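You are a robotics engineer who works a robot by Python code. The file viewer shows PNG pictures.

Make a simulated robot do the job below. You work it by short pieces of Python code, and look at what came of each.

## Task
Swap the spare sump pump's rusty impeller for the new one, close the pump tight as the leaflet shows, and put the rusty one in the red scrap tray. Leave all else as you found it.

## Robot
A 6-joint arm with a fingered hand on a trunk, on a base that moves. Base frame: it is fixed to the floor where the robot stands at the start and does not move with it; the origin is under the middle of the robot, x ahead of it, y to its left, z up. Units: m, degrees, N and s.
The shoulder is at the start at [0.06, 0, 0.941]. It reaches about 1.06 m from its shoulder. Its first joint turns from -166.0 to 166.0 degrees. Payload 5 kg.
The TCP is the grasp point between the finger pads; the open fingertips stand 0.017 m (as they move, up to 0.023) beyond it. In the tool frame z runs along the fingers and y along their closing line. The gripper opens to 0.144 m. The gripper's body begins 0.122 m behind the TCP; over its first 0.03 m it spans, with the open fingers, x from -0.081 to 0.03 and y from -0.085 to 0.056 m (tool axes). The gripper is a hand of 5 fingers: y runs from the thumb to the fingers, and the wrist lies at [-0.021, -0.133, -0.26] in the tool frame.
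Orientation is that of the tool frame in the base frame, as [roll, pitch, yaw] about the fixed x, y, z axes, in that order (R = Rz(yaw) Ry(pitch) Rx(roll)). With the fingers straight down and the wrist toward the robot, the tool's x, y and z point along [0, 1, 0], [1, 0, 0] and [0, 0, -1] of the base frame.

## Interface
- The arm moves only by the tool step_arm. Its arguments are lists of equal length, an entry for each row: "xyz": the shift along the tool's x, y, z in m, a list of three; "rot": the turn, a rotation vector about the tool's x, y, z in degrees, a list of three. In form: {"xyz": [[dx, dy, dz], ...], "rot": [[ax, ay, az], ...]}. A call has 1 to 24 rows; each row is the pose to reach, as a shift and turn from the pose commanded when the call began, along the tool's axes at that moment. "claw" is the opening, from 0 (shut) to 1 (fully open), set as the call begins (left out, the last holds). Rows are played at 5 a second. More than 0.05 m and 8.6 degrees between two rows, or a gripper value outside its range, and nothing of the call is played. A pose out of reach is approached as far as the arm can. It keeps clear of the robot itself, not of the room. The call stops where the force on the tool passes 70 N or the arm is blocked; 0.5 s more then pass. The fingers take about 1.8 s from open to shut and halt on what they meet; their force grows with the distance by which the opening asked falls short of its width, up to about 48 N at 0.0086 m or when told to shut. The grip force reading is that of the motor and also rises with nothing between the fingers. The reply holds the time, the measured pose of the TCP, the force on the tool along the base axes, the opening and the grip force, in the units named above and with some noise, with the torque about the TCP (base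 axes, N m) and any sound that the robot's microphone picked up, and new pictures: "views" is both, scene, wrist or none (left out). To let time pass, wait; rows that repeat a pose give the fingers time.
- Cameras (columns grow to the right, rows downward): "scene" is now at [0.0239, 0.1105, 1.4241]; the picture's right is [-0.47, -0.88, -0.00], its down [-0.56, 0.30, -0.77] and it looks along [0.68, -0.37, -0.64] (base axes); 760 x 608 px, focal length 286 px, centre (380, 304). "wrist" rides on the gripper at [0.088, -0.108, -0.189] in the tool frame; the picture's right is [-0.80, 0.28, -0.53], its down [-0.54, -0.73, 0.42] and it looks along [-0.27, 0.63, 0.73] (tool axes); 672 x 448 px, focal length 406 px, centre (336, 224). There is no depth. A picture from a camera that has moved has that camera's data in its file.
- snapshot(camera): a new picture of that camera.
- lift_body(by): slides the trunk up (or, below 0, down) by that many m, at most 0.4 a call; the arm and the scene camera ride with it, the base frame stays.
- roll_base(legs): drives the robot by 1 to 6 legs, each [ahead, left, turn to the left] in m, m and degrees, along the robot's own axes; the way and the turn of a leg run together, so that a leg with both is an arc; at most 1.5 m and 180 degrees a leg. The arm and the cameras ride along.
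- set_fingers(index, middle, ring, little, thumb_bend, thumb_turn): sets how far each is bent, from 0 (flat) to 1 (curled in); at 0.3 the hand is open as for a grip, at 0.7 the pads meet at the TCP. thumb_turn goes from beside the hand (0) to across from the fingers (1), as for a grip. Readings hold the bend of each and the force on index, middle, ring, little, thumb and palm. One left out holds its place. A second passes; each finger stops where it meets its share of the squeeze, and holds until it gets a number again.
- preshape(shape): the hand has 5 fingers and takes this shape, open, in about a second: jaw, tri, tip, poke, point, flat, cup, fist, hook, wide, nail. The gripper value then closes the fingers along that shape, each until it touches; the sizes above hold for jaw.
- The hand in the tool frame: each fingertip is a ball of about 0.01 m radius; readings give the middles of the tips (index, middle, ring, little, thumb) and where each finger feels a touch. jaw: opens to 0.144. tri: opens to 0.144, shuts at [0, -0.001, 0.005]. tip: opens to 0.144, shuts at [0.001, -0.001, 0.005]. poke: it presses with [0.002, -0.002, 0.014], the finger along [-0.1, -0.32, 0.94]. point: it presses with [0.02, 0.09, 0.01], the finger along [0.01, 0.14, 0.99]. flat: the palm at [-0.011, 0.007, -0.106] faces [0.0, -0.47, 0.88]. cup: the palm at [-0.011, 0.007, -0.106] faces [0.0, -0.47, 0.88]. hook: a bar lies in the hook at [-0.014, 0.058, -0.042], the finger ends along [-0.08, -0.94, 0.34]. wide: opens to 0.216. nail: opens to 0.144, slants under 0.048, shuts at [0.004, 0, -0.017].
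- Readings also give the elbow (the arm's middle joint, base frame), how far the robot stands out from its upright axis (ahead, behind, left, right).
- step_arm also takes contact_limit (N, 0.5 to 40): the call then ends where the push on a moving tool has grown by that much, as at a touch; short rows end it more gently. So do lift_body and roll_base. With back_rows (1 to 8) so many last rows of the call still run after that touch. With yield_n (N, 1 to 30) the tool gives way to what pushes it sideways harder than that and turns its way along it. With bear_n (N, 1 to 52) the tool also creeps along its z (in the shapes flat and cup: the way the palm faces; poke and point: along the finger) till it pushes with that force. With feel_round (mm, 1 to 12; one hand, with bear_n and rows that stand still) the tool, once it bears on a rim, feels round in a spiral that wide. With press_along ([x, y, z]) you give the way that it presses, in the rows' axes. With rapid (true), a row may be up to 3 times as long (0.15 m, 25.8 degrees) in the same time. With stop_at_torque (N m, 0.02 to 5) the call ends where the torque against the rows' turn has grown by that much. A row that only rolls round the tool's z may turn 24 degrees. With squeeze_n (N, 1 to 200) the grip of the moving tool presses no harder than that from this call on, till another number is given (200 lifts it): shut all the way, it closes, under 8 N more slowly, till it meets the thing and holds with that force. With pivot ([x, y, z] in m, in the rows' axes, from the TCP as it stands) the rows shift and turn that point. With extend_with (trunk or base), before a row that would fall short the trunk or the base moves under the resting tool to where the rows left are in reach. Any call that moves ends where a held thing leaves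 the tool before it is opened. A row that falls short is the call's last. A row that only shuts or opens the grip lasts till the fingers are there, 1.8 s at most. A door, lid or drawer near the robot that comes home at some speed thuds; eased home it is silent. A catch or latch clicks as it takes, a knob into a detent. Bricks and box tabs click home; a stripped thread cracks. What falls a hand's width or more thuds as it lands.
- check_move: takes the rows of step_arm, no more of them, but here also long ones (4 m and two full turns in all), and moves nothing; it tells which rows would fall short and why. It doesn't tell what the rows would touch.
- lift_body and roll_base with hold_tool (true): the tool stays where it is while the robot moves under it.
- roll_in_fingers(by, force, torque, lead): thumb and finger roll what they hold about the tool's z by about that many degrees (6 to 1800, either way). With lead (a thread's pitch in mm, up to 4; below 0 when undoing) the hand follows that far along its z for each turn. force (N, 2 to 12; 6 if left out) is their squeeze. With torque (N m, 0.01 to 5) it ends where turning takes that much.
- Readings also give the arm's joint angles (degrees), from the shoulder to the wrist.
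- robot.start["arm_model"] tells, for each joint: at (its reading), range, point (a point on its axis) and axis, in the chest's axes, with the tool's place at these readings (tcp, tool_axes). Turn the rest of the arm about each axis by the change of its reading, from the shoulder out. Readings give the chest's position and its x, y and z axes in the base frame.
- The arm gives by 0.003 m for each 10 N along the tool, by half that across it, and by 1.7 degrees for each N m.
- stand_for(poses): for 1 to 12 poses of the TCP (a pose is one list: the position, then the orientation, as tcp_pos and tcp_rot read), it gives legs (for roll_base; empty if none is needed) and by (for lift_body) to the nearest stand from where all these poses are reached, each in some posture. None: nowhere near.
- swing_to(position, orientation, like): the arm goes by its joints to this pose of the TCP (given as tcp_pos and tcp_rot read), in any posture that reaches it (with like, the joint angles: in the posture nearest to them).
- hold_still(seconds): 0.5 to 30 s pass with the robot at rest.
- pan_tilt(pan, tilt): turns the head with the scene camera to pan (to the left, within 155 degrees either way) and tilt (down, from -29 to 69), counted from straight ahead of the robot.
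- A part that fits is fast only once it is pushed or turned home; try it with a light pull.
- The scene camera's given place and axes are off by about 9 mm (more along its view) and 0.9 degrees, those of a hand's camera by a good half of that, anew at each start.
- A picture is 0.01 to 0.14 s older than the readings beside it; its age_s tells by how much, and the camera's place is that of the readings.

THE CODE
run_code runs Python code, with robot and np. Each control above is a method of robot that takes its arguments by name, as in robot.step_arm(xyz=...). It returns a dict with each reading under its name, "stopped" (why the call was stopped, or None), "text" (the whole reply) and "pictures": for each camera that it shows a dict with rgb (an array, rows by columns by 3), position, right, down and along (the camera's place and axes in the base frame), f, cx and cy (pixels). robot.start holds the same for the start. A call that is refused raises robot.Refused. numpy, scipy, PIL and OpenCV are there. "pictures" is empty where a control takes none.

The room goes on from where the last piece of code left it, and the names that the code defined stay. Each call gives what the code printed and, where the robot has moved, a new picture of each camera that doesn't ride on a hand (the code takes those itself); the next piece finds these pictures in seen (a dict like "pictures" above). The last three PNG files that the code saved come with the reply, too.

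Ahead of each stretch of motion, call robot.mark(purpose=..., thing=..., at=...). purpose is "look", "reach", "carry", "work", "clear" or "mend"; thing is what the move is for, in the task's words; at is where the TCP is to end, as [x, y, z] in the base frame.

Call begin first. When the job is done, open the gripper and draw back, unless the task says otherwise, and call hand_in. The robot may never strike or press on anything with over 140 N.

Request:
begin()

```text
The code runs in /workdir/runs/start0.
t: 0.0
tcp_pos: [0.3262, -0.2786, 1.0727]
tcp_rot: [179.9, 0.0, 90.0]
force: [0.6, -0.8, 0.1]
torque: [-0.01, -0.01, 0.01]
grip_width: 0.1437
finger_force: 0.1
shape: jaw
bend: [0.3, 0.3, 0.3, 0.3, 0.3, 0.97]
finger forces: [0.1, 0.0, 0.0, 0.1, 0.0, 0.1]
fingertips: [[0.0088, 0.081, 0.0052], [-0.016, 0.0825, 0.0061], [-0.0389, 0.0831, 0.0007], [-0.061, 0.0804, -0.0256], [0.0004, -0.0827, 0.0027]]
joint angles: [66.0, -19.6, 0.0, 108.5, 7.2, 91.5, -97.0]
elbow: [0.0245, 0.0765, 1.288]
trunk travel left (down, up): [-0.35, 0.24]
robot x, y, heading: [-0.0035, 0.0002, -0.0]
stands out: [0.434, 0.319, 0.319, 0.367]
chest position: [0.0004, -0.0002, 0.9406]
chest axes: [[1.0, 0.0, 0.0], [0.0, 1.0, 0.0001], [0.0, -0.0001, 1.0]]
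head pan, tilt: [-28.3, 39.5]
at 0 s; pictures: scene
```

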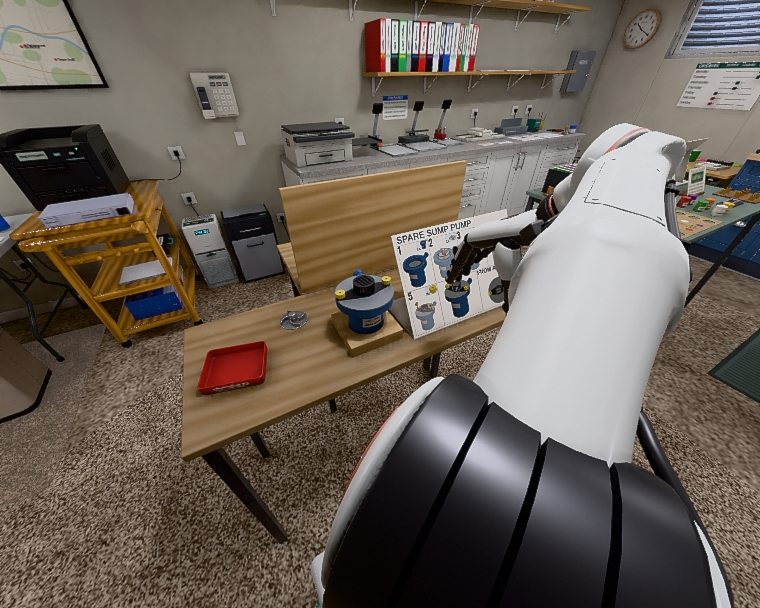

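```python
from PIL import Image
import json
print(robot.start.keys())
print(robot.start['arm_model'])
s=robot.snapshot(camera='scene'); w=robot.snapshot(camera='wrist')
print(s.keys()); 
S=s['pictures']['scene']; W=w['pictures']['wrist']
print({k:v for k,v in S.items() if k!='rgb'}); print({k:v for k,v in W.items() if k!='rgb'})
def crop(P,box,name,sc=4):
    im=Image.fromarray(np.asarray(P['rgb']).astype('uint8')).crop(box)
    im=im.resize((int(im.width*sc),int(im.height*sc)),Image.LANCZOS); im.save(name)
crop(S,(380,200,520,350),'leaf.png',7)
crop(S,(180,250,420,410),'tab.png',5)
crop(W,(0,0,672,448),'w.png',2)
```

```text
dict_keys(['stopped', 'text', 't', 'tcp_pos', 'tcp_rot', 'force', 'torque', 'grip_width', 'finger_force', 'shape', 'bend', 'finger forces', 'fingertips', 'joint angles', 'elbow', 'trunk travel left (down, up)', 'robot x, y, heading', 'stands out', 'chest position', 'chest axes', 'head pan, tilt', 'pictures', 'arm_model'])
{'at': [66.01, -19.58, 0.0, 108.53, 7.19, 91.53, -97.0], 'range': [[-164.0, 164.0], [-84.0, 118.0], [0.0, 0.0], [2.0, 147.0], [-164.0, 164.0], [-164.0, 164.0], [-172.0, 172.0]], 'point': [[0.06, 0.0001, -0.1714], [0.06, 0.0001, 0.0002], [0.0456, 0.0326, 0.1002], [0.0268, 0.0748, 0.3466], [0.0799, -0.0445, 0.3882], [0.1933, -0.2993, 0.3933], [0.2354, -0.2994, 0.3374]], 'axis': [[0.0, -0.0001, -1.0], [0.9136, 0.4065, -0.0001], [0.0, 0.0, 0.0], [0.9136, 0.4065, -0.0001], [0.4065, -0.9135, 0.0184], [0.9874, -0.1058, 0.1175], [0.6016, -0.0003, -0.7988]], 'slides': [False, False, False, False, False, False, False], 'tcp': [0.3265, -0.2781, 0.1331], 'tool_axes': [[0.0003, 1.0, -0.0002], [1.0, -0.0003, -0.0003], [-0.0003, -0.0002, -1.0]]}
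dict_keys(['stopped', 'text', 'taken', 'pictures'])
{'position': array([0.0239, 0.1105, 1.4241]), 'right': array([-4.739e-01, -8.806e-01, -1.000e-04]), 'down': array([-0.5597,  0.3013, -0.772 ]), 'along': array([ 0.6798, -0.3658, -0.6356]), 'f': 286.3, 'cx': 380.0, 'cy': 304.0, 'age_s': 0.025}
{'position': array([ 0.2184, -0.1906,  1.2629]), 'right': array([ 0.2832, -0.796 ,  0.535 ]), 'down': array([-0.7268, -0.5421, -0.4218]), 'along': array([ 0.6257, -0.2693, -0.732 ]), 'f': 406.4, 'cx': 336.0, 'cy': 224.0, 'age_s': 0.04}
at 0 s; pictures: leaf.png, tab.png, w.png
```

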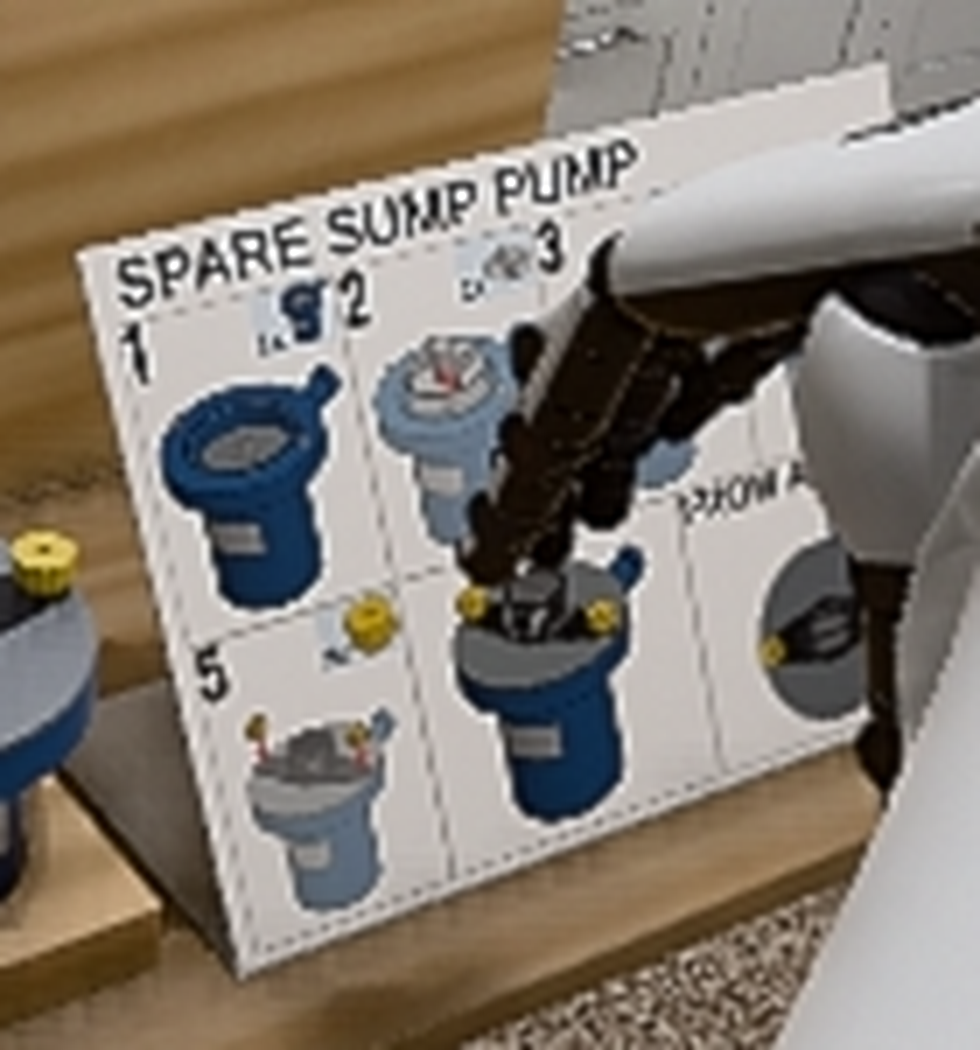

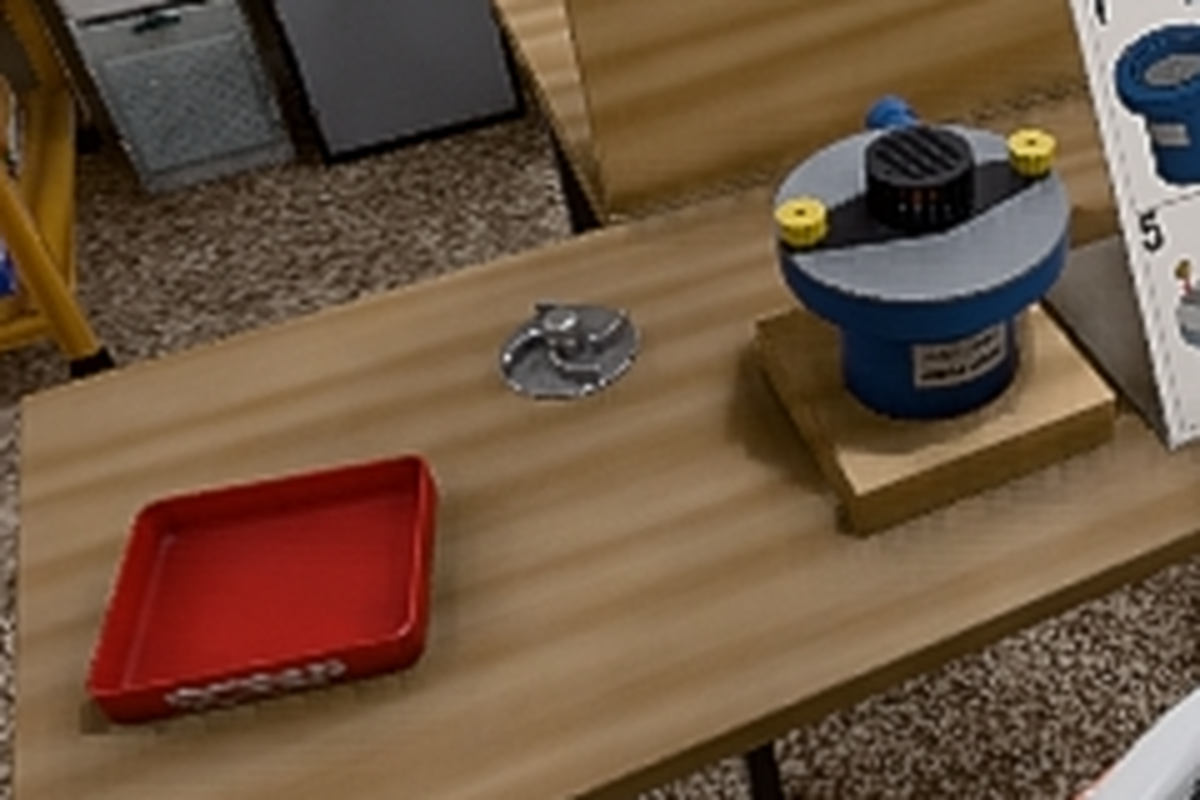

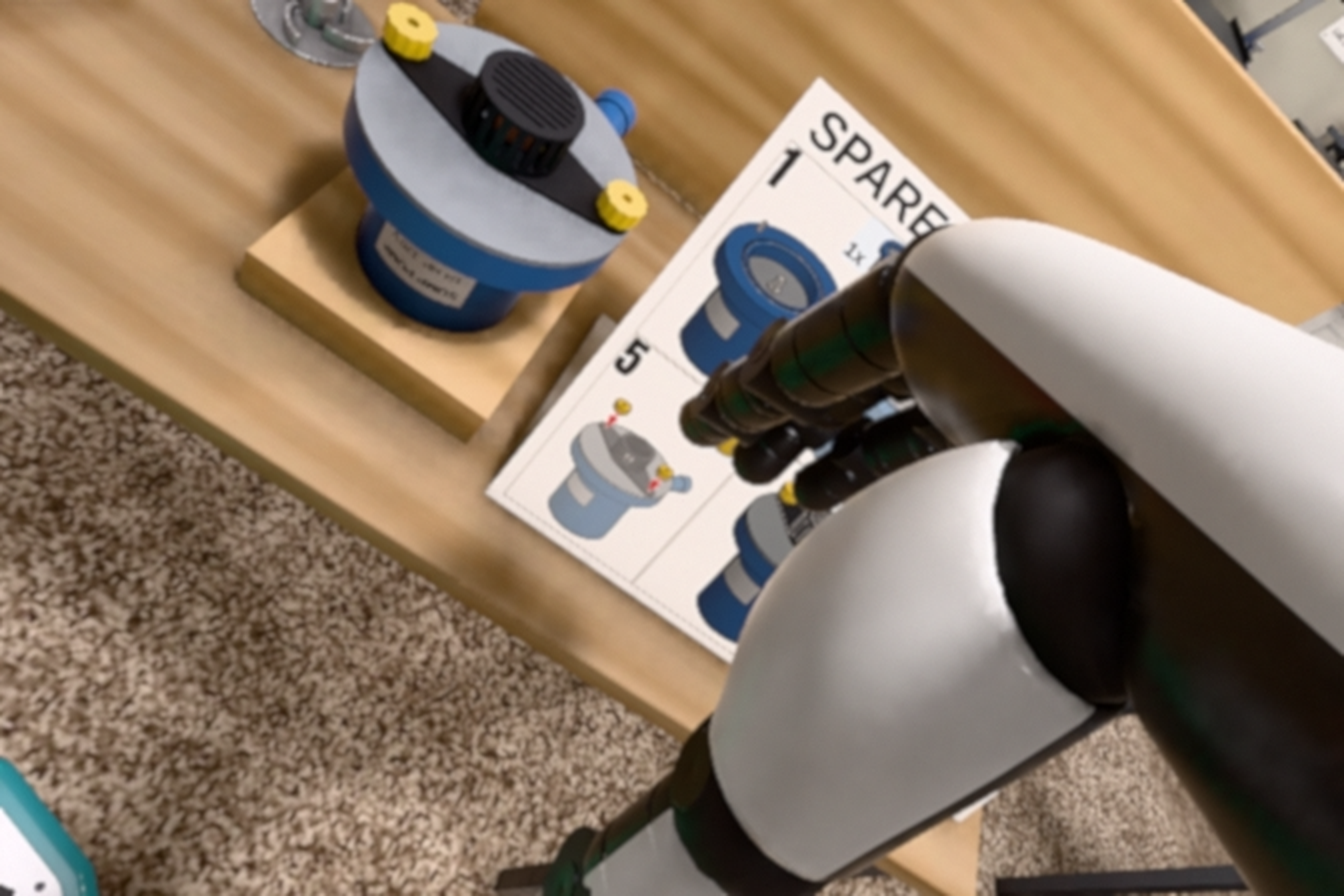

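```python
from scipy.spatial.transform import Rotation as Rot
def ray(P,u,v):
    d=np.array(P['along'])+np.array(P['right'])*(u-P['cx'])/P['f']+np.array(P['down'])*(v-P['cy'])/P['f']
    return np.array(P['position']),d/np.linalg.norm(d)
def tri(*obs):
    A=np.zeros((3,3));b=np.zeros(3)
    rs=[ray(*o) for o in obs]
    for o,d in rs:
        M=np.eye(3)-np.outer(d,d);A+=M;b+=M@o
    p=np.linalg.solve(A,b)
    return p,[float(np.linalg.norm(np.cross(p-o,d))) for o,d in rs]
def onz(P,u,v,z):
    o,d=ray(P,u,v);return o+d*(z-o[2])/d[2]
def proj(P,p):
    q=np.array(p)-P['position'];z=q@P['along']
    return np.array([P['cx']+P['f']*(q@P['right'])/z,P['cy']+P['f']*(q@P['down'])/z])
np.set_printoptions(precision=4,suppress=True)
S0,W0=S,W
def sc(x,y):return (S0,180+x/5,250+y/5)
def wc(x,y):return (W0,x/2,y/2)
print('nutL',tri(sc(801,213),wc(411,22)))
print('nutR',tri(sc(1032,143),wc(624,198)))
print('strainer',tri(sc(920,153),wc(532,94)))
print('block corner FL top',tri(sc(857,495),wc(246,251)))
print('block corner FR top',tri(sc(1115,398),wc(485,419)))
print('block corner FR bot',tri(sc(1112,437),wc(468,441)))
print('leaf BL',tri((S0,380+243/7,200+978/7),wc(486,493)))
print('leaf TL',tri((S0,380+78/7,200+250/7),wc(820,77)))
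crop(W0,(110,0,340,230),'w.png',5)
crop(W0,(230,30,500,330),'w2.png',4)
```

```text
nutL (array([ 0.5945, -0.0788,  0.9786]), [0.00309497175510657, 0.003094971755106827])
nutR (array([ 0.5931, -0.2156,  0.9763]), [0.0010122377833975623, 0.0010122377833973423])
strainer (array([ 0.592 , -0.147 ,  0.9934]), [0.0014007607056596406, 0.0014007607056594066])
block corner FL top (array([ 0.5123, -0.0646,  0.8494]), [0.0024226896428643, 0.0024226896428643668])
block corner FR top (array([ 0.5067, -0.2235,  0.8495]), [0.0002559441619088873, 0.0002559441619089246])
block corner FR bot (array([ 0.5083, -0.2243,  0.8161]), [0.0005046452452183861, 0.0005046452452184598])
leaf BL (array([ 0.4824, -0.2502,  0.8172]), [0.00031690244631627797, 0.0003169024463163668])
leaf TL (array([ 0.65  , -0.2614,  1.0712]), [0.0024900353479315215, 0.0024900353479316356])
at 0 s; pictures: w.png, w2.png
```

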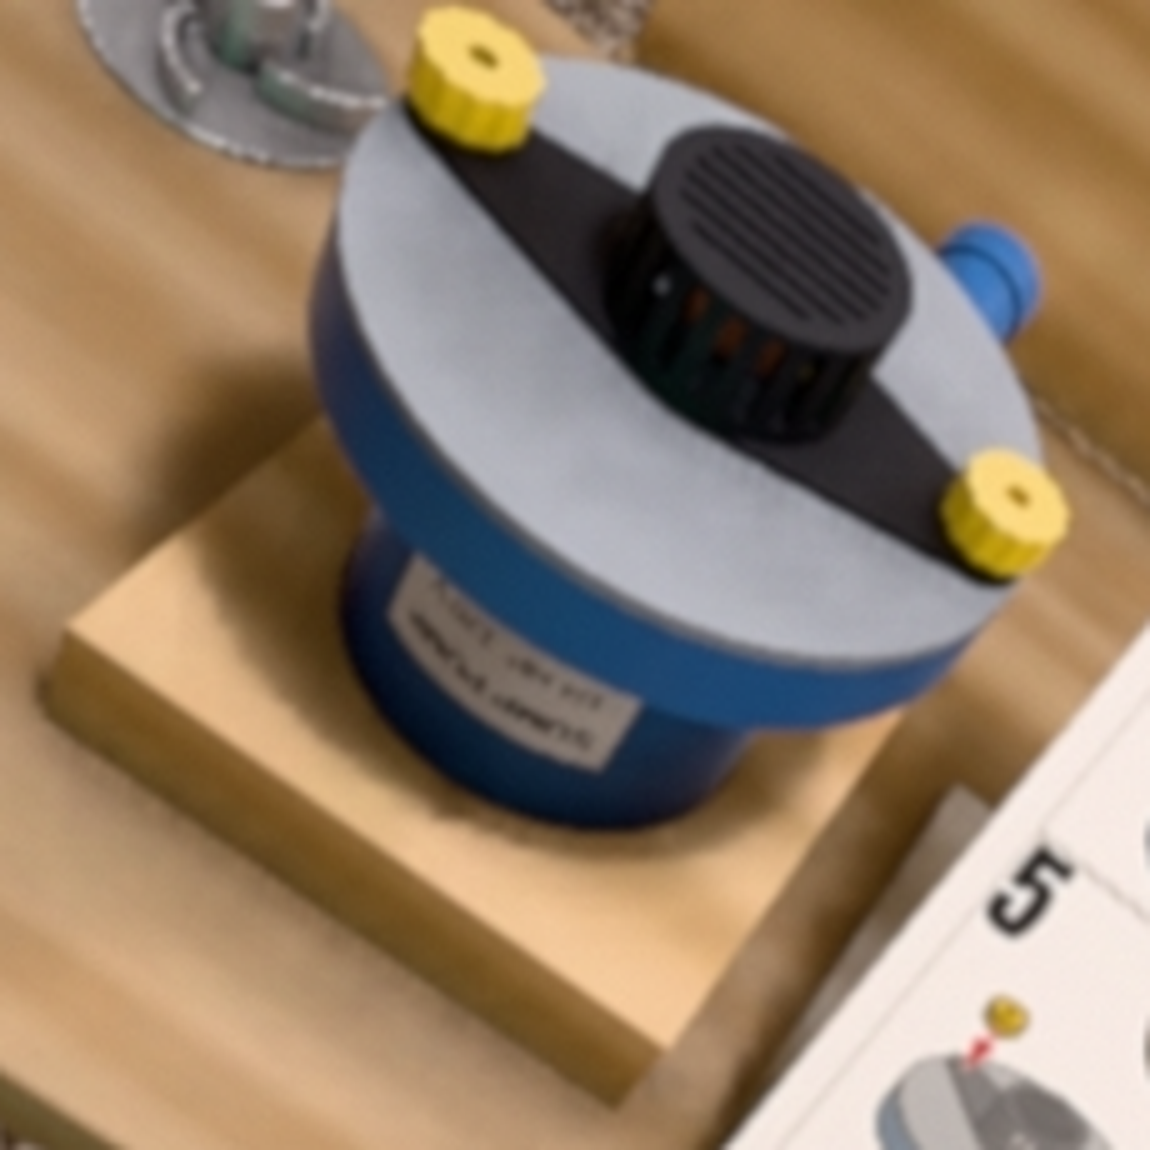

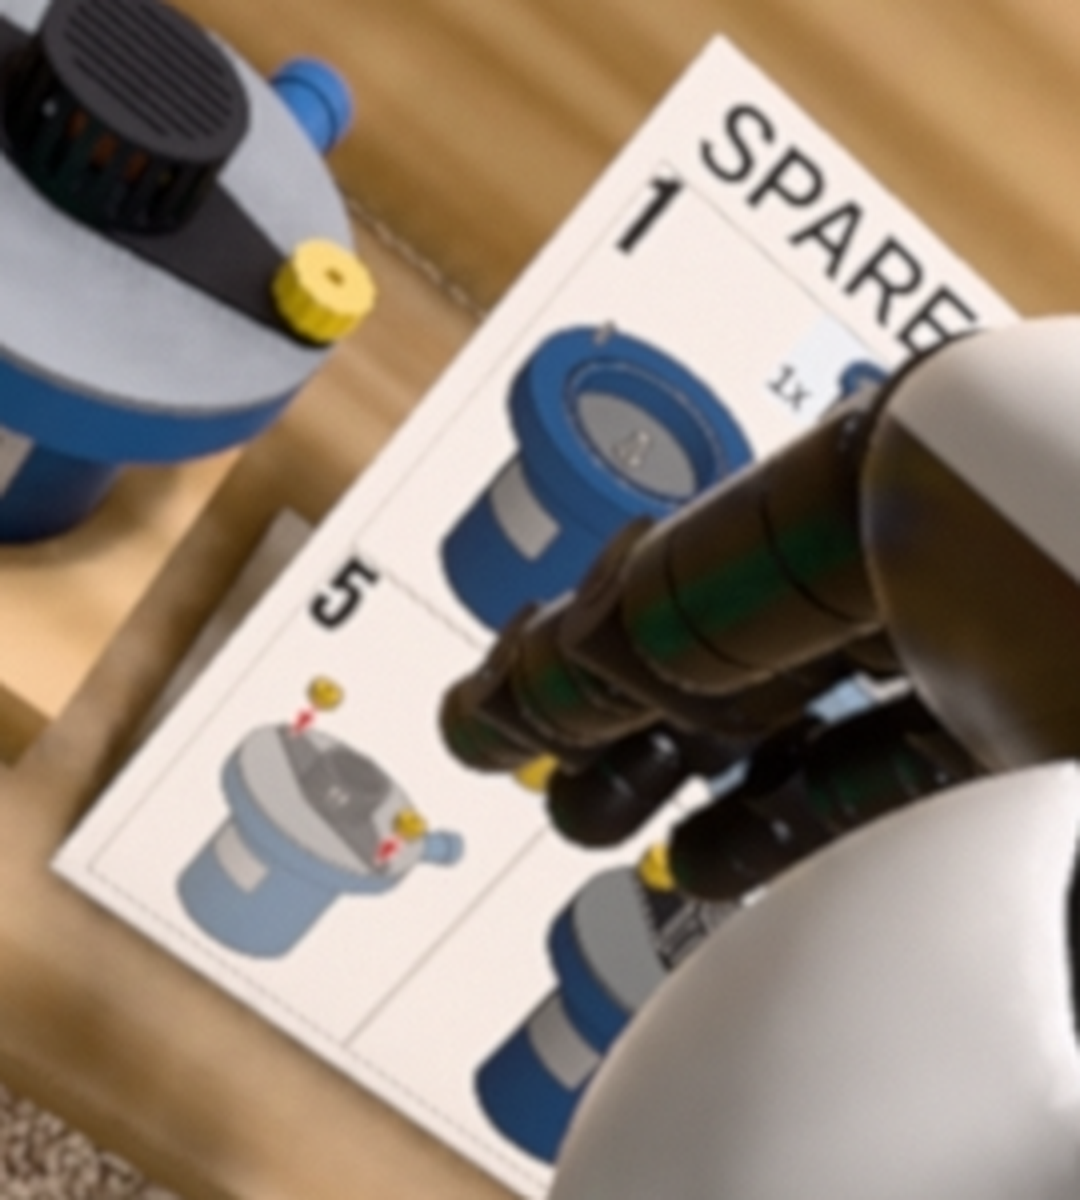

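```python
ZT=0.817
for n,p in dict(imp=(570,355),impL=(499,360),impR=(640,340),trayBL=(108,722),trayBR=(418,668),tabFarL=(22,397),tabFar2=(605,225),tabFront=(575,798),tabFront2=(1198,532)).items():
    print(n,onz(*sc(*p),ZT))
for n,p in dict(TL=(140,503),TR=(425,457),BR=(412,635),BL=(90,692)).items(): print('tray rim',n,onz(*sc(*p),ZT+0.028))
print('table FL',onz(S0,183,458,ZT))
print('imp hub top',onz(*sc(560,320),ZT+0.03))
print('leaf TR', onz(S0,380+886/7,200+64/7,1.071))
print('cover',[onz(W0,110+x/5,y/5,0.96) for x,y in [(338,200),(400,390),(600,590),(830,660),(1040,440),(570,58)]])
def Rm(rpy): return Rot.from_euler('xyz',rpy,degrees=True).as_matrix()
def Rdown(yaw): return Rm([180,0,yaw])
AM=robot.start['arm_model']
def fk(q,chest=np.array([0.0004,-0.0002,0.9406])):
    R=np.eye(3);t=np.zeros(3);pts=[]
    for i in range(7):
        a=np.array(AM['axis'][i]);p=np.array(AM['point'][i])
        pts.append(R@p+t+chest)
        if np.linalg.norm(a)<.5: continue
        Ri=Rot.from_rotvec(a/np.linalg.norm(a)*np.radians(q[i]-AM['at'][i])).as_matrix()
        t=R@(p-Ri@p)+t;R=R@Ri
    return R@np.array(AM['tcp'])+t+chest,R@np.array(AM['tool_axes']).T,np.array(pts)
from scipy.optimize import least_squares
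idx=[0,1,3,4,5,6]
def ik(p,R,q0,chest=np.array([0.0004,-0.0002,0.9406])):
    def f(x):
        q=np.zeros(7);q[idx]=x
        pp,RR,_=fk(q,chest)
        return np.r_[pp-p,0.3*Rot.from_matrix(RR@R.T).as_rotvec()]
    lo=np.array(AM['range'])[idx,0];hi=np.array(AM['range'])[idx,1]
    r=least_squares(f,np.array(q0)[idx],bounds=(lo,hi),x_scale=50)
    q=np.zeros(7);q[idx]=r.x
    return q,np.linalg.norm(r.fun)
for nm,p in dict(R=[.593,-.215,.97],L=[.594,-.079,.97],C=[.593,-.147,.94],T=[.52,.1,.83],imp=[.66,.05,.84]).items():
  for yaw in (0,30,60,90,120,150,180):
    q,e=ik(np.array(p),Rdown(yaw),AM['at']);print(nm,yaw,q.round(0),round(e,4),fk(q)[2][3].round(2))
```

```text
imp [0.7268 0.0362 0.817 ]
impL [0.7431 0.0762 0.817 ]
impR [ 0.7196 -0.0064  0.817 ]
trayBL [0.5751 0.3025 0.817 ]
trayBR [0.5358 0.1648 0.817 ]
tabFarL [0.8465 0.3369 0.817 ]
tabFar2 [ 0.8464 -0.0209  0.817 ]
tabFront [0.429 0.115 0.817]
tabFront2 [ 0.4238 -0.2274  0.817 ]
tray rim TL [0.6884 0.272  0.845 ]
tray rim TR [0.6507 0.1319 0.845 ]
tray rim BR [0.533  0.1611 0.845 ]
tray rim BL [0.5714 0.3003 0.845 ]
table FL [0.4311 0.3429 0.817 ]
imp hub top [0.7259 0.0368 0.847 ]
leaf TR [ 0.6334 -0.6842  1.071 ]
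cover [array([ 0.5596, -0.0749,  0.96  ]), array([ 0.5262, -0.1077,  0.96  ]), array([ 0.5133, -0.1589,  0.96  ]), array([ 0.5352, -0.2029,  0.96  ]), array([ 0.6405, -0.2165,  0.96  ]), array([ 0.6447, -0.0833,  0.96  ])]
R 0 [  9.  11.   0.  91. -64.  89.  64.] 0.0 [ 0.17 -0.02  1.28]
R 30 [ 14.   2.   0. 102. -50.  62.  44.] 0.0 [ 0.11 -0.01  1.29]
R 60 [ 22.  -1.   0. 106. -19.  45.   0.] 0.0 [ 0.09 -0.01  1.3 ]
R 90 [ 31.   3.   0. 101.  11.  53. -58.] 0.0 [ 0.11 -0.03  1.29]
R 120 [ 35.  12.   0.  90.  15.  77. -99.] 0.0 [ 0.15 -0.07  1.28]
R 150 [  35.   24.    0.   74.    4.  105. -132.] 0.0 [ 0.21 -0.1   1.25]
R 180 [  32.   37.    0.   55.  -20.  137. -169.] 0.0 [ 0.27 -0.13  1.2 ]
L 0 [ -6.  11.   0.  91. -68. 101.  71.] 0.0 [0.17 0.01 1.28]
L 30 [ -3.   0.   0. 104. -58.  74.  57.] 0.0 [0.1  0.   1.29]
L 60 [  4.  -6.   0. 111. -36.  50.  24.] 0.0 [ 0.06 -0.    1.3 ]
L 90 [ 14.  -5.   0. 110.   1.  46. -34.] 0.0 [ 0.07 -0.    1.3 ]
L 120 [ 21.   2.   0. 102.  17.  65. -83.] 0.0 [ 0.11 -0.02  1.29]
L 150 [  23.   13.    0.   89.   11.   91. -119.] 0.0 [ 0.17 -0.05  1.28]
L 180 [  21.   24.    0.   73.   -6.  118. -151.] 0.0 [ 0.23 -0.07  1.25]
C 0 [  2.  11.   0.  95. -65.  90.  72.] 0.0 [ 0.17 -0.    1.28]
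C 30 [  5.   1.   0. 107. -54.  64.  55.] 0.0 [ 0.11 -0.    1.29]
C 60 [ 14.  -3.   0. 112. -28.  42.  16.] 0.0 [ 0.08 -0.    1.3 ]
C 90 [ 23.  -1.   0. 110.  10.  45. -48.] 0.0 [ 0.09 -0.01  1.3 ]
C 120 [ 28.   7.   0. 100.  19.  67. -93.] 0.0 [ 0.13 -0.04  1.29]
C 150 [  29.   18.    0.   86.   10.   94. -126.] 0.0 [ 0.19 -0.07  1.26]
C 180 [  27.   30.    0.   70.   -9.  121. -159.] 0.0 [ 0.25 -0.09  1.23]
T 0 [-28.  15.   0. 107. -61.  95. 102.] 0.0 [0.17 0.06 1.27]
T 30 [-29.   4.   0. 120. -63.  73.  91.] 0.0 [0.12 0.03 1.29]
T 60 [-24.  -5.   0. 131. -60.  48.  75.] 0.0 [0.07 0.   1.3 ]
T 90 [-14. -10.   0. 135. -30.  23.  28.] 0.0 [ 0.04 -0.01  1.3 ]
T 120 [ -2.  -7.   0. 132.  32.  30. -67.] 0.0 [ 0.06 -0.    1.3 ]
T 150 [   4.    2.    0.  123.   32.   55. -109.] 0.0 [ 0.11 -0.    1.29]
T 180 [   4.   13.    0.  110.   18.   79. -136.] 0.0 [ 0.18 -0.01  1.28]
imp 0 [-18.  31.   0.  83. -65.  98.  88.] 0.0 [0.26 0.06 1.23]
imp 30 [-17.  20.   0.  98. -62.  71.  79.] 0.0 [0.21 0.05 1.26]
imp 60 [-12.  12.   0. 109. -53.  43.  60.] 0.0 [0.17 0.02 1.28]
imp 90 [ -4.  10.   0. 112. -12.  25.   2.] 0.0 [0.16 0.01 1.28]
imp 120 [  4.  14.   0. 107.  28.  39. -71.] 0.0 [ 0.18 -0.01  1.27]
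imp 150 [   8.   23.    0.   94.   25.   65. -108.] 0.0 [ 0.23 -0.02  1.25]
imp 180 [   8.   34.    0.   77.   10.   93. -137.] 0.0 [ 0.29 -0.03  1.21]
at 0 s; pictures: none, as the robot has not moved
```

```python
R0=Rm(robot.start['tcp_rot']);p0=np.array(robot.start['tcp_pos'])
camt=R0.T@(W0['position']-p0);camR=R0.T@np.c_[W0['right'],W0['down'],W0['along']]
print(camt,camR)
def wcam(p,R):
    M=R@camR
    return dict(position=np.array(p)+R@camt,right=M[:,0],down=M[:,1],along=M[:,2],f=406.4,cx=336,cy=224)
LEAF=np.array([[.482,-.25,.817],[.65,-.261,1.071],[.633,-.684,1.071],[.465,-.673,.817]])
for p,y in [([.36,-.28,1.11],45),([.36,-.28,1.11],30),([.40,-.25,1.12],30),([.40,-.25,1.12],15),([.42,-.22,1.12],10),([.45,-.2,1.12],0),([.38,-.33,1.11],40)]:
    C=wcam(p,Rdown(y));print(p,y,C['position'],[proj(C,l).round() for l in LEAF], ik(np.array(p),Rdown(y),AM['at'])[0].round())
for yaw in (-15,-30,-45,-60):
    q,e=ik(np.array([.593,-.215,.97]),Rdown(yaw),[9,11,0,91,-64,89,64]);print(yaw,q.round(0),round(e,4),fk(q)[2][3:].round(2).tolist())
```

```text
[ 0.088  -0.1075 -0.1904] [[-0.796  -0.5421 -0.2693]
 [ 0.2841 -0.7275  0.6244]
 [-0.5345  0.4205  0.7331]]
[0.36, -0.28, 1.11] 45 [ 0.3462 -0.1418  1.3004] [array([136., 284.]), array([156., -20.]), array([467.,  62.]), array([395., 239.])] [ 47. -27.   0. 109. -19.  72. -22.]
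[0.36, -0.28, 1.11] 30 [ 0.3825 -0.1429  1.3004] [array([108., 301.]), array([ 44., -31.]), array([401.,  -1.]), array([357., 192.])] [ 39. -27.   0. 109. -35.  75.   2.]
[0.4, -0.25, 1.12] 30 [ 0.4225 -0.1129  1.3104] [array([152., 320.]), array([118.,  27.]), array([424.,  27.]), array([376., 208.])] [ 30. -24.   0. 105. -42.  79.  11.]
[0.4, -0.25, 1.12] 15 [ 0.4572 -0.1234  1.3104] [array([135., 332.]), array([16., 38.]), array([351., -34.]), array([333., 164.])] [ 24. -21.   0. 103. -55.  89.  27.]
[0.42, -0.22, 1.12] 10 [ 0.488  -0.0989  1.3104] [array([164., 327.]), array([53., 55.]), array([344., -46.]), array([332., 151.])] [ 16. -18.   0. 101. -62.  97.  35.]
[0.45, -0.2, 1.12] 0 [ 0.538  -0.0925  1.3104] [array([187., 329.]), array([61., 90.]), array([308., -74.]), array([314., 128.])] [ 10. -11.   0.  95. -71. 108.  43.]
[0.38, -0.33, 1.11] 40 [ 0.3783 -0.1911  1.3004] [array([ 80., 322.]), array([ 50., -17.]), array([433.,  50.]), array([369., 239.])] [ 48. -19.   0. 103. -21.  69. -17.]
-15 [  8.  17.   0.  83. -69. 103.  69.] 0.0 [[0.2, -0.02, 1.27], [0.34, -0.04, 1.28], [0.61, -0.08, 1.23], [0.6, -0.12, 1.17]]
-30 [  9.  23.   0.  75. -74. 118.  72.] 0.0 [[0.23, -0.03, 1.25], [0.37, -0.05, 1.27], [0.64, -0.09, 1.23], [0.62, -0.13, 1.17]]
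-45 [ 10.  30.   0.  66. -80. 134.  73.] 0.0 [[0.27, -0.04, 1.23], [0.4, -0.06, 1.26], [0.67, -0.11, 1.23], [0.64, -0.14, 1.17]]
-60 [ 12.  36.   0.  56. -91. 154.  68.] 0.0 [[0.29, -0.05, 1.2], [0.42, -0.07, 1.24], [0.7, -0.13, 1.23], [0.66, -0.15, 1.17]]
at 0 s; pictures: none, as the robot has not moved
```

```python
from scipy.spatial.transform import Slerp
class St: pass
st=St(); st.p=p0.copy(); st.R=Rdown(90); st.last=robot.start
PICS={}
def show(r,keys=('stopped','t','tcp_pos','tcp_rot','force','torque','grip_width','finger_force','finger forces')):
    print({k:r.get(k) for k in keys})
def upd(r,tp=None,tR=None):
    st.last=r
    mp=np.array(r['tcp_pos']);mR=Rm(r['tcp_rot'])
    if tp is not None and not r['stopped'] and np.linalg.norm(mp-tp)<0.003 and Rot.from_matrix(mR@tR.T).magnitude()<np.radians(1.5):
        st.p,st.R=np.array(tp,float),tR
    else: st.p,st.R=mp,mR
    return r
def path(wps,step=0.04,astep=7.5,ease=True):
    # wps: list of (p,R or yaw); smooth polyline with rounded corners
    P=[st.p];Rs=[st.R]
    for p,R in wps:
        P.append(np.array(p,float));Rs.append(Rs[-1] if R is None else (Rdown(R) if np.isscalar(R) else R))
    c=[max(np.linalg.norm(P[i+1]-P[i])/step,np.degrees(Rot.from_matrix(Rs[i+1]@Rs[i].T).magnitude())/astep,1e-6) for i in range(len(P)-1)]
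    out=[]
    for i,ci in enumerate(c):
        n=int(np.ceil(ci-1e-6)) or 1
        sl=Slerp([0,1],Rot.from_matrix([Rs[i],Rs[i+1]]))
        for k in range(1,n+1):
            out.append((P[i]+(P[i+1]-P[i])*k/n,sl(k/n).as_matrix()))
    return out
def rows(poses):
    return dict(xyz=[(st.R.T@(p-st.p)).tolist() for p,R in poses],rot=[Rot.from_matrix(st.R.T@R).as_rotvec(degrees=True).tolist() for p,R in poses])
def play(poses,**kw):
    r=None
    for i in range(0,len(poses),24):
        ch=poses[i:i+24]
        k=dict(kw)
        if i+24<len(poses): k.pop('views',None)
        r=robot.step_arm(**rows(ch),**k); upd(r,*ch[-1])
        if r['stopped']: break
    return r
def go(*wps,step=0.04,astep=7.5,hold=0,**kw):
    ps=path(wps,step,astep); ps+= [ps[-1]]*hold
    r=play(ps,**kw); show(r); return r
def snap(name,cam='wrist'):
    P=robot.snapshot(camera=cam)['pictures'][cam]; P['tcp']=(np.array(st.last['tcp_pos']),Rm(st.last['tcp_rot'])); PICS[name]=P; return P
robot.mark(purpose='look',thing='leaflet',at=[0.41,-0.25,1.12])
r=robot.preshape(shape='tip'); print(r['text'])
r=go(([0.41,-0.25,1.12],27),claw=0.36); print(r['text'])
W1=snap('W1'); crop(W1,(0,0,672,448),'w.png',2)
```

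```text
t: 0.9
tcp_pos: [0.3261, -0.2786, 1.073]
tcp_rot: [179.9, 0.1, 89.9]
force: [-0.9, 0.6, 0.0]
torque: [-0.02, 0.01, -0.01]
grip_width: 0.14
finger_force: 0.1
shape: tip
bend: [0.32, 0.9, 0.94, 0.92, 0.31, 0.97]
finger forces: [0.0, 0.0, 0.0, 0.1, 0.1, 0.0]
fingertips: [[0.0009, 0.0755, 0.0059], [-0.0128, -0.005, -0.0602], [-0.036, -0.0095, -0.0762], [-0.0518, -0.0129, -0.0784], [0.0004, -0.0827, 0.0027]]
joint angles: [66.0, -19.6, 0.0, 108.6, 7.2, 91.5, -96.9]
elbow: [0.0245, 0.0765, 1.288]
trunk travel left (down, up): [-0.35, 0.24]
robot x, y, heading: [-0.0035, 0.0002, -0.0]
stands out: [0.416, 0.319, 0.319, 0.367]
chest position: [0.0003, -0.0002, 0.9406]
chest axes: [[1.0, 0.0, 0.0001], [0.0, 1.0, 0.0001], [-0.0001, -0.0001, 1.0]]
head pan, tilt: [-28.3, 39.5]
{'stopped': None, 't': 2.2, 'tcp_pos': [0.3544, -0.269, 1.0898], 'tcp_rot': [179.8, -0.1, 69.9], 'force': [0.5, 0.0, -0.3], 'torque': [-0.04, 0.01, 0.0], 'grip_width': 0.0608, 'finger_force': 10.5, 'finger forces': [0.0, 0.1, 0.1, 0.0, 0.0, 0.0]}
t: 2.2
tcp_pos: [0.3544, -0.269, 1.0898]
tcp_rot: [179.8, -0.1, 69.9]
force: [0.5, 0.0, -0.3]
torque: [-0.04, 0.01, 0.0]
grip_width: 0.0608
finger_force: 10.5
shape: tip
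bend: [0.54, 0.93, 0.95, 0.96, 0.51, 1.0]
finger forces: [0.0, 0.1, 0.1, 0.0, 0.0, 0.0]
fingertips: [[0.0011, 0.0387, 0.0063], [-0.0134, -0.005, -0.0668], [-0.0358, -0.0097, -0.078], [-0.0526, -0.0113, -0.0881], [0.0001, -0.043, 0.0038]]
joint angles: [56.6, -25.0, 0.0, 110.6, 1.9, 76.8, -62.5]
elbow: [-0.0027, 0.0963, 1.2789]
out of reach, approached as far as the arm can: row 4 (row 4: the arm would meet the robot's body; short by 0.012 m and 8.0 degrees)
joints allow a turn about the tool's z of: [0.0, -80.0]
trunk travel left (down, up): [-0.35, 0.24]
robot x, y, heading: [-0.0035, 0.0002, -0.0]
stands out: [0.426, 0.319, 0.319, 0.364]
chest position: [0.0003, -0.0001, 0.9406]
chest axes: [[1.0, 0.0, 0.0001], [0.0, 1.0, 0.0], [-0.0001, 0.0, 1.0]]
head pan, tilt: [-28.3, 39.5]
at 2 s; pictures: scene, w.png
```

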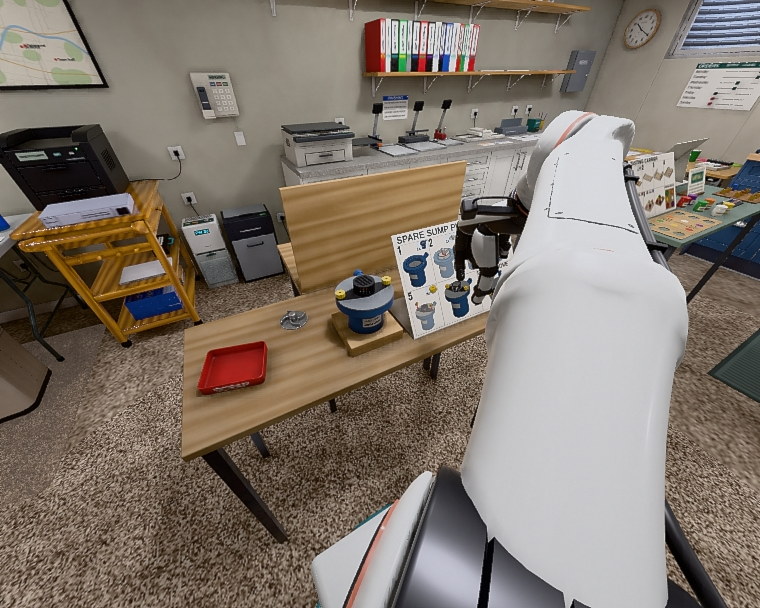

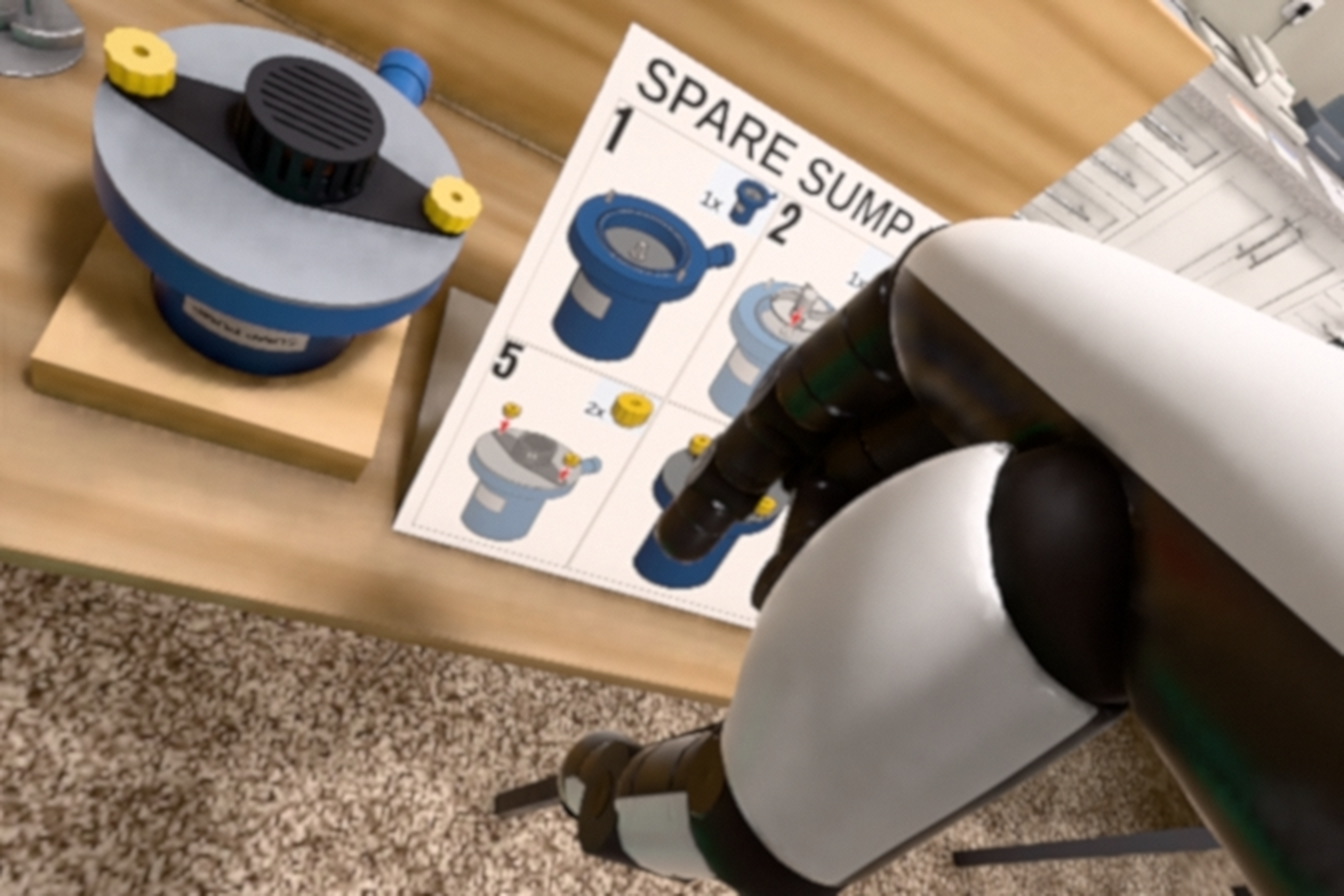

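```python
def chk(*wps,step=0.04,astep=7.5):
    ps=path(wps,step,astep)
    if len(ps)>24: ps=[ps[int(round(i))] for i in np.linspace(0,len(ps)-1,24)]
    r=robot.check_move(**rows(ps)); return r
for p,y in [([.45,-.29,1.12],25),([.46,-.27,1.12],20),([.47,-.25,1.12],15),([.44,-.31,1.12],30),([.48,-.27,1.13],10)]:
    C=wcam(p,Rdown(y));print(p,y,C['position'],[proj(C,l).round() for l in LEAF], ik(np.array(p),Rdown(y),AM['at'])[0].round())
    print(chk(([.41,-.275,1.10],60),(p,y))['text'])
r=chk(([.45,-.29,1.12],25));print(r)
```

```text
[0.45, -0.29, 1.12] 25 [ 0.4843 -0.1554  1.3104] [array([139., 385.]), array([69., 99.]), array([409.,  38.]), array([368., 224.])] [ 30. -13.   0.  97. -45.  79.  16.]
every row is in reach
fingertips at the last pose, as now bent (base frame): [[0.462, -0.316, 1.114], [0.436, -0.291, 1.187], [0.414, -0.296, 1.198], [0.399, -0.302, 1.208], [0.436, -0.259, 1.116]]
[0.46, -0.27, 1.12] 20 [ 0.5059 -0.1389  1.3104] [array([161., 382.]), array([ 85., 112.]), array([399.,  23.]), array([365., 209.])] [ 24. -12.   0.  96. -51.  84.  24.]
every row is in reach
fingertips at the last pose, as now bent (base frame): [[0.47, -0.297, 1.114], [0.446, -0.269, 1.187], [0.424, -0.273, 1.198], [0.408, -0.278, 1.208], [0.449, -0.237, 1.116]]
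[0.47, -0.25, 1.12] 15 [ 0.5272 -0.1234  1.3104] [array([182., 376.]), array([102., 122.]), array([387.,   7.]), array([360., 192.])] [ 20. -11.   0.  94. -57.  90.  31.]
every row is in reach
fingertips at the last pose, as now bent (base frame): [[0.478, -0.278, 1.114], [0.456, -0.248, 1.187], [0.433, -0.25, 1.198], [0.418, -0.253, 1.208], [0.462, -0.217, 1.116]]
[0.44, -0.31, 1.12] 30 [ 0.4625 -0.1729  1.3104] [array([116., 384.]), array([53., 82.]), array([418.,  53.]), array([369., 239.])] [ 35. -13.   0.  97. -37.  75.   7.]
every row is in reach
fingertips at the last pose, as now bent (base frame): [[0.455, -0.334, 1.114], [0.426, -0.312, 1.187], [0.405, -0.319, 1.198], [0.39, -0.327, 1.208], [0.423, -0.28, 1.116]]
[0.48, -0.27, 1.13] 10 [ 0.548  -0.1489  1.3204] [array([174., 399.]), array([ 64., 170.]), array([358.,   3.]), array([342., 191.])] [ 21.  -6.   0.  89. -60.  94.  32.]
every row is in reach
fingertips at the last pose, as now bent (base frame): [[0.486, -0.298, 1.124], [0.466, -0.267, 1.197], [0.444, -0.267, 1.208], [0.428, -0.269, 1.218], [0.475, -0.236, 1.126]]
{'stopped': None, 'text': 'every row is in reach\nfingertips at the last pose, as now bent (base frame): [[0.462, -0.316, 1.114], [0.436, -0.291, 1.187], [0.414, -0.296, 1.198], [0.399, -0.302, 1.208], [0.436, -0.259, 1.116]]', 'every row is in reach': '', 'fingertips at the last pose, as now bent (base frame)': [[0.462, -0.316, 1.114], [0.436, -0.291, 1.187], [0.414, -0.296, 1.198], [0.399, -0.302, 1.208], [0.436, -0.259, 1.116]], 'pictures': {}}
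at 2 s; pictures: scene
```

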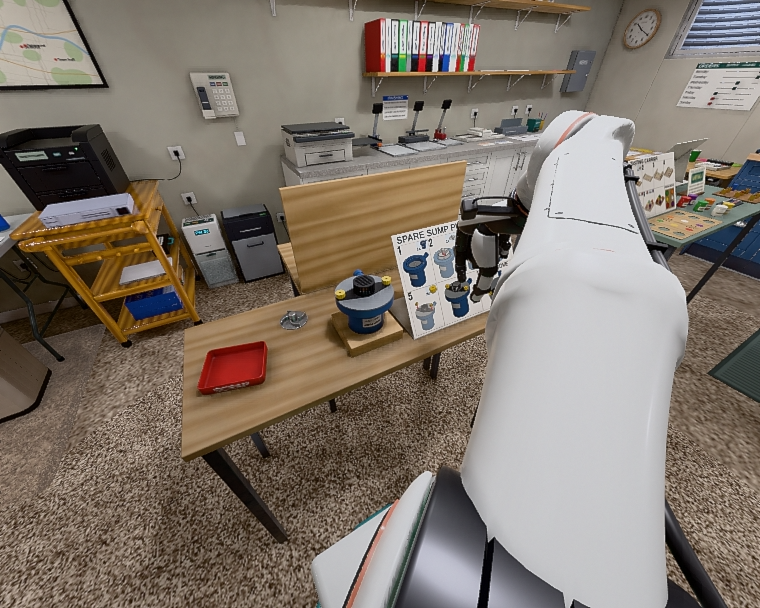

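```python
def go(*wps,step=0.04,astep=7.5,hold=0,check=True,**kw):
    if check:
        c=chk(*wps,step=step,astep=astep)
        if 'every row is in reach' not in c['text']:
            print('NOT MOVED:',c['text']); raise RuntimeError('unreachable')
    ps=path(wps,step,astep); ps+= [ps[-1]]*hold
    r=play(ps,**kw); show(r)
    if 'out of reach' in r['text'] or 'sound' in r['text'] or 'heard' in r['text']: print(r['text'])
    return r
robot.mark(purpose='look',thing='leaflet',at=[0.46,-0.28,1.12])
r=go(([.41,-.275,1.10],57),([.46,-.28,1.12],19))
W2=snap('W2'); crop(W2,(0,0,672,448),'w.png',2); crop(W2,(60,0,420,400),'w2.png',3.2)
print(r['fingertips'])
```

```text
{'stopped': None, 't': 4.7, 'tcp_pos': [0.4612, -0.2798, 1.1178], 'tcp_rot': [-179.9, 0.2, 18.9], 'force': [0.2, 0.1, -0.2], 'torque': [-0.01, -0.04, -0.01], 'grip_width': 0.0502, 'finger_force': 0.0, 'finger forces': [0.0, 0.0, 0.0, 0.0, 0.0, 0.1]}
[[-0.0001, 0.0352, 0.0064], [-0.0134, -0.005, -0.0668], [-0.0343, -0.0096, -0.0794], [-0.0505, -0.0117, -0.0881], [-0.0002, -0.0372, 0.0046]]
at 5 s; pictures: scene, w.png, w2.png
```

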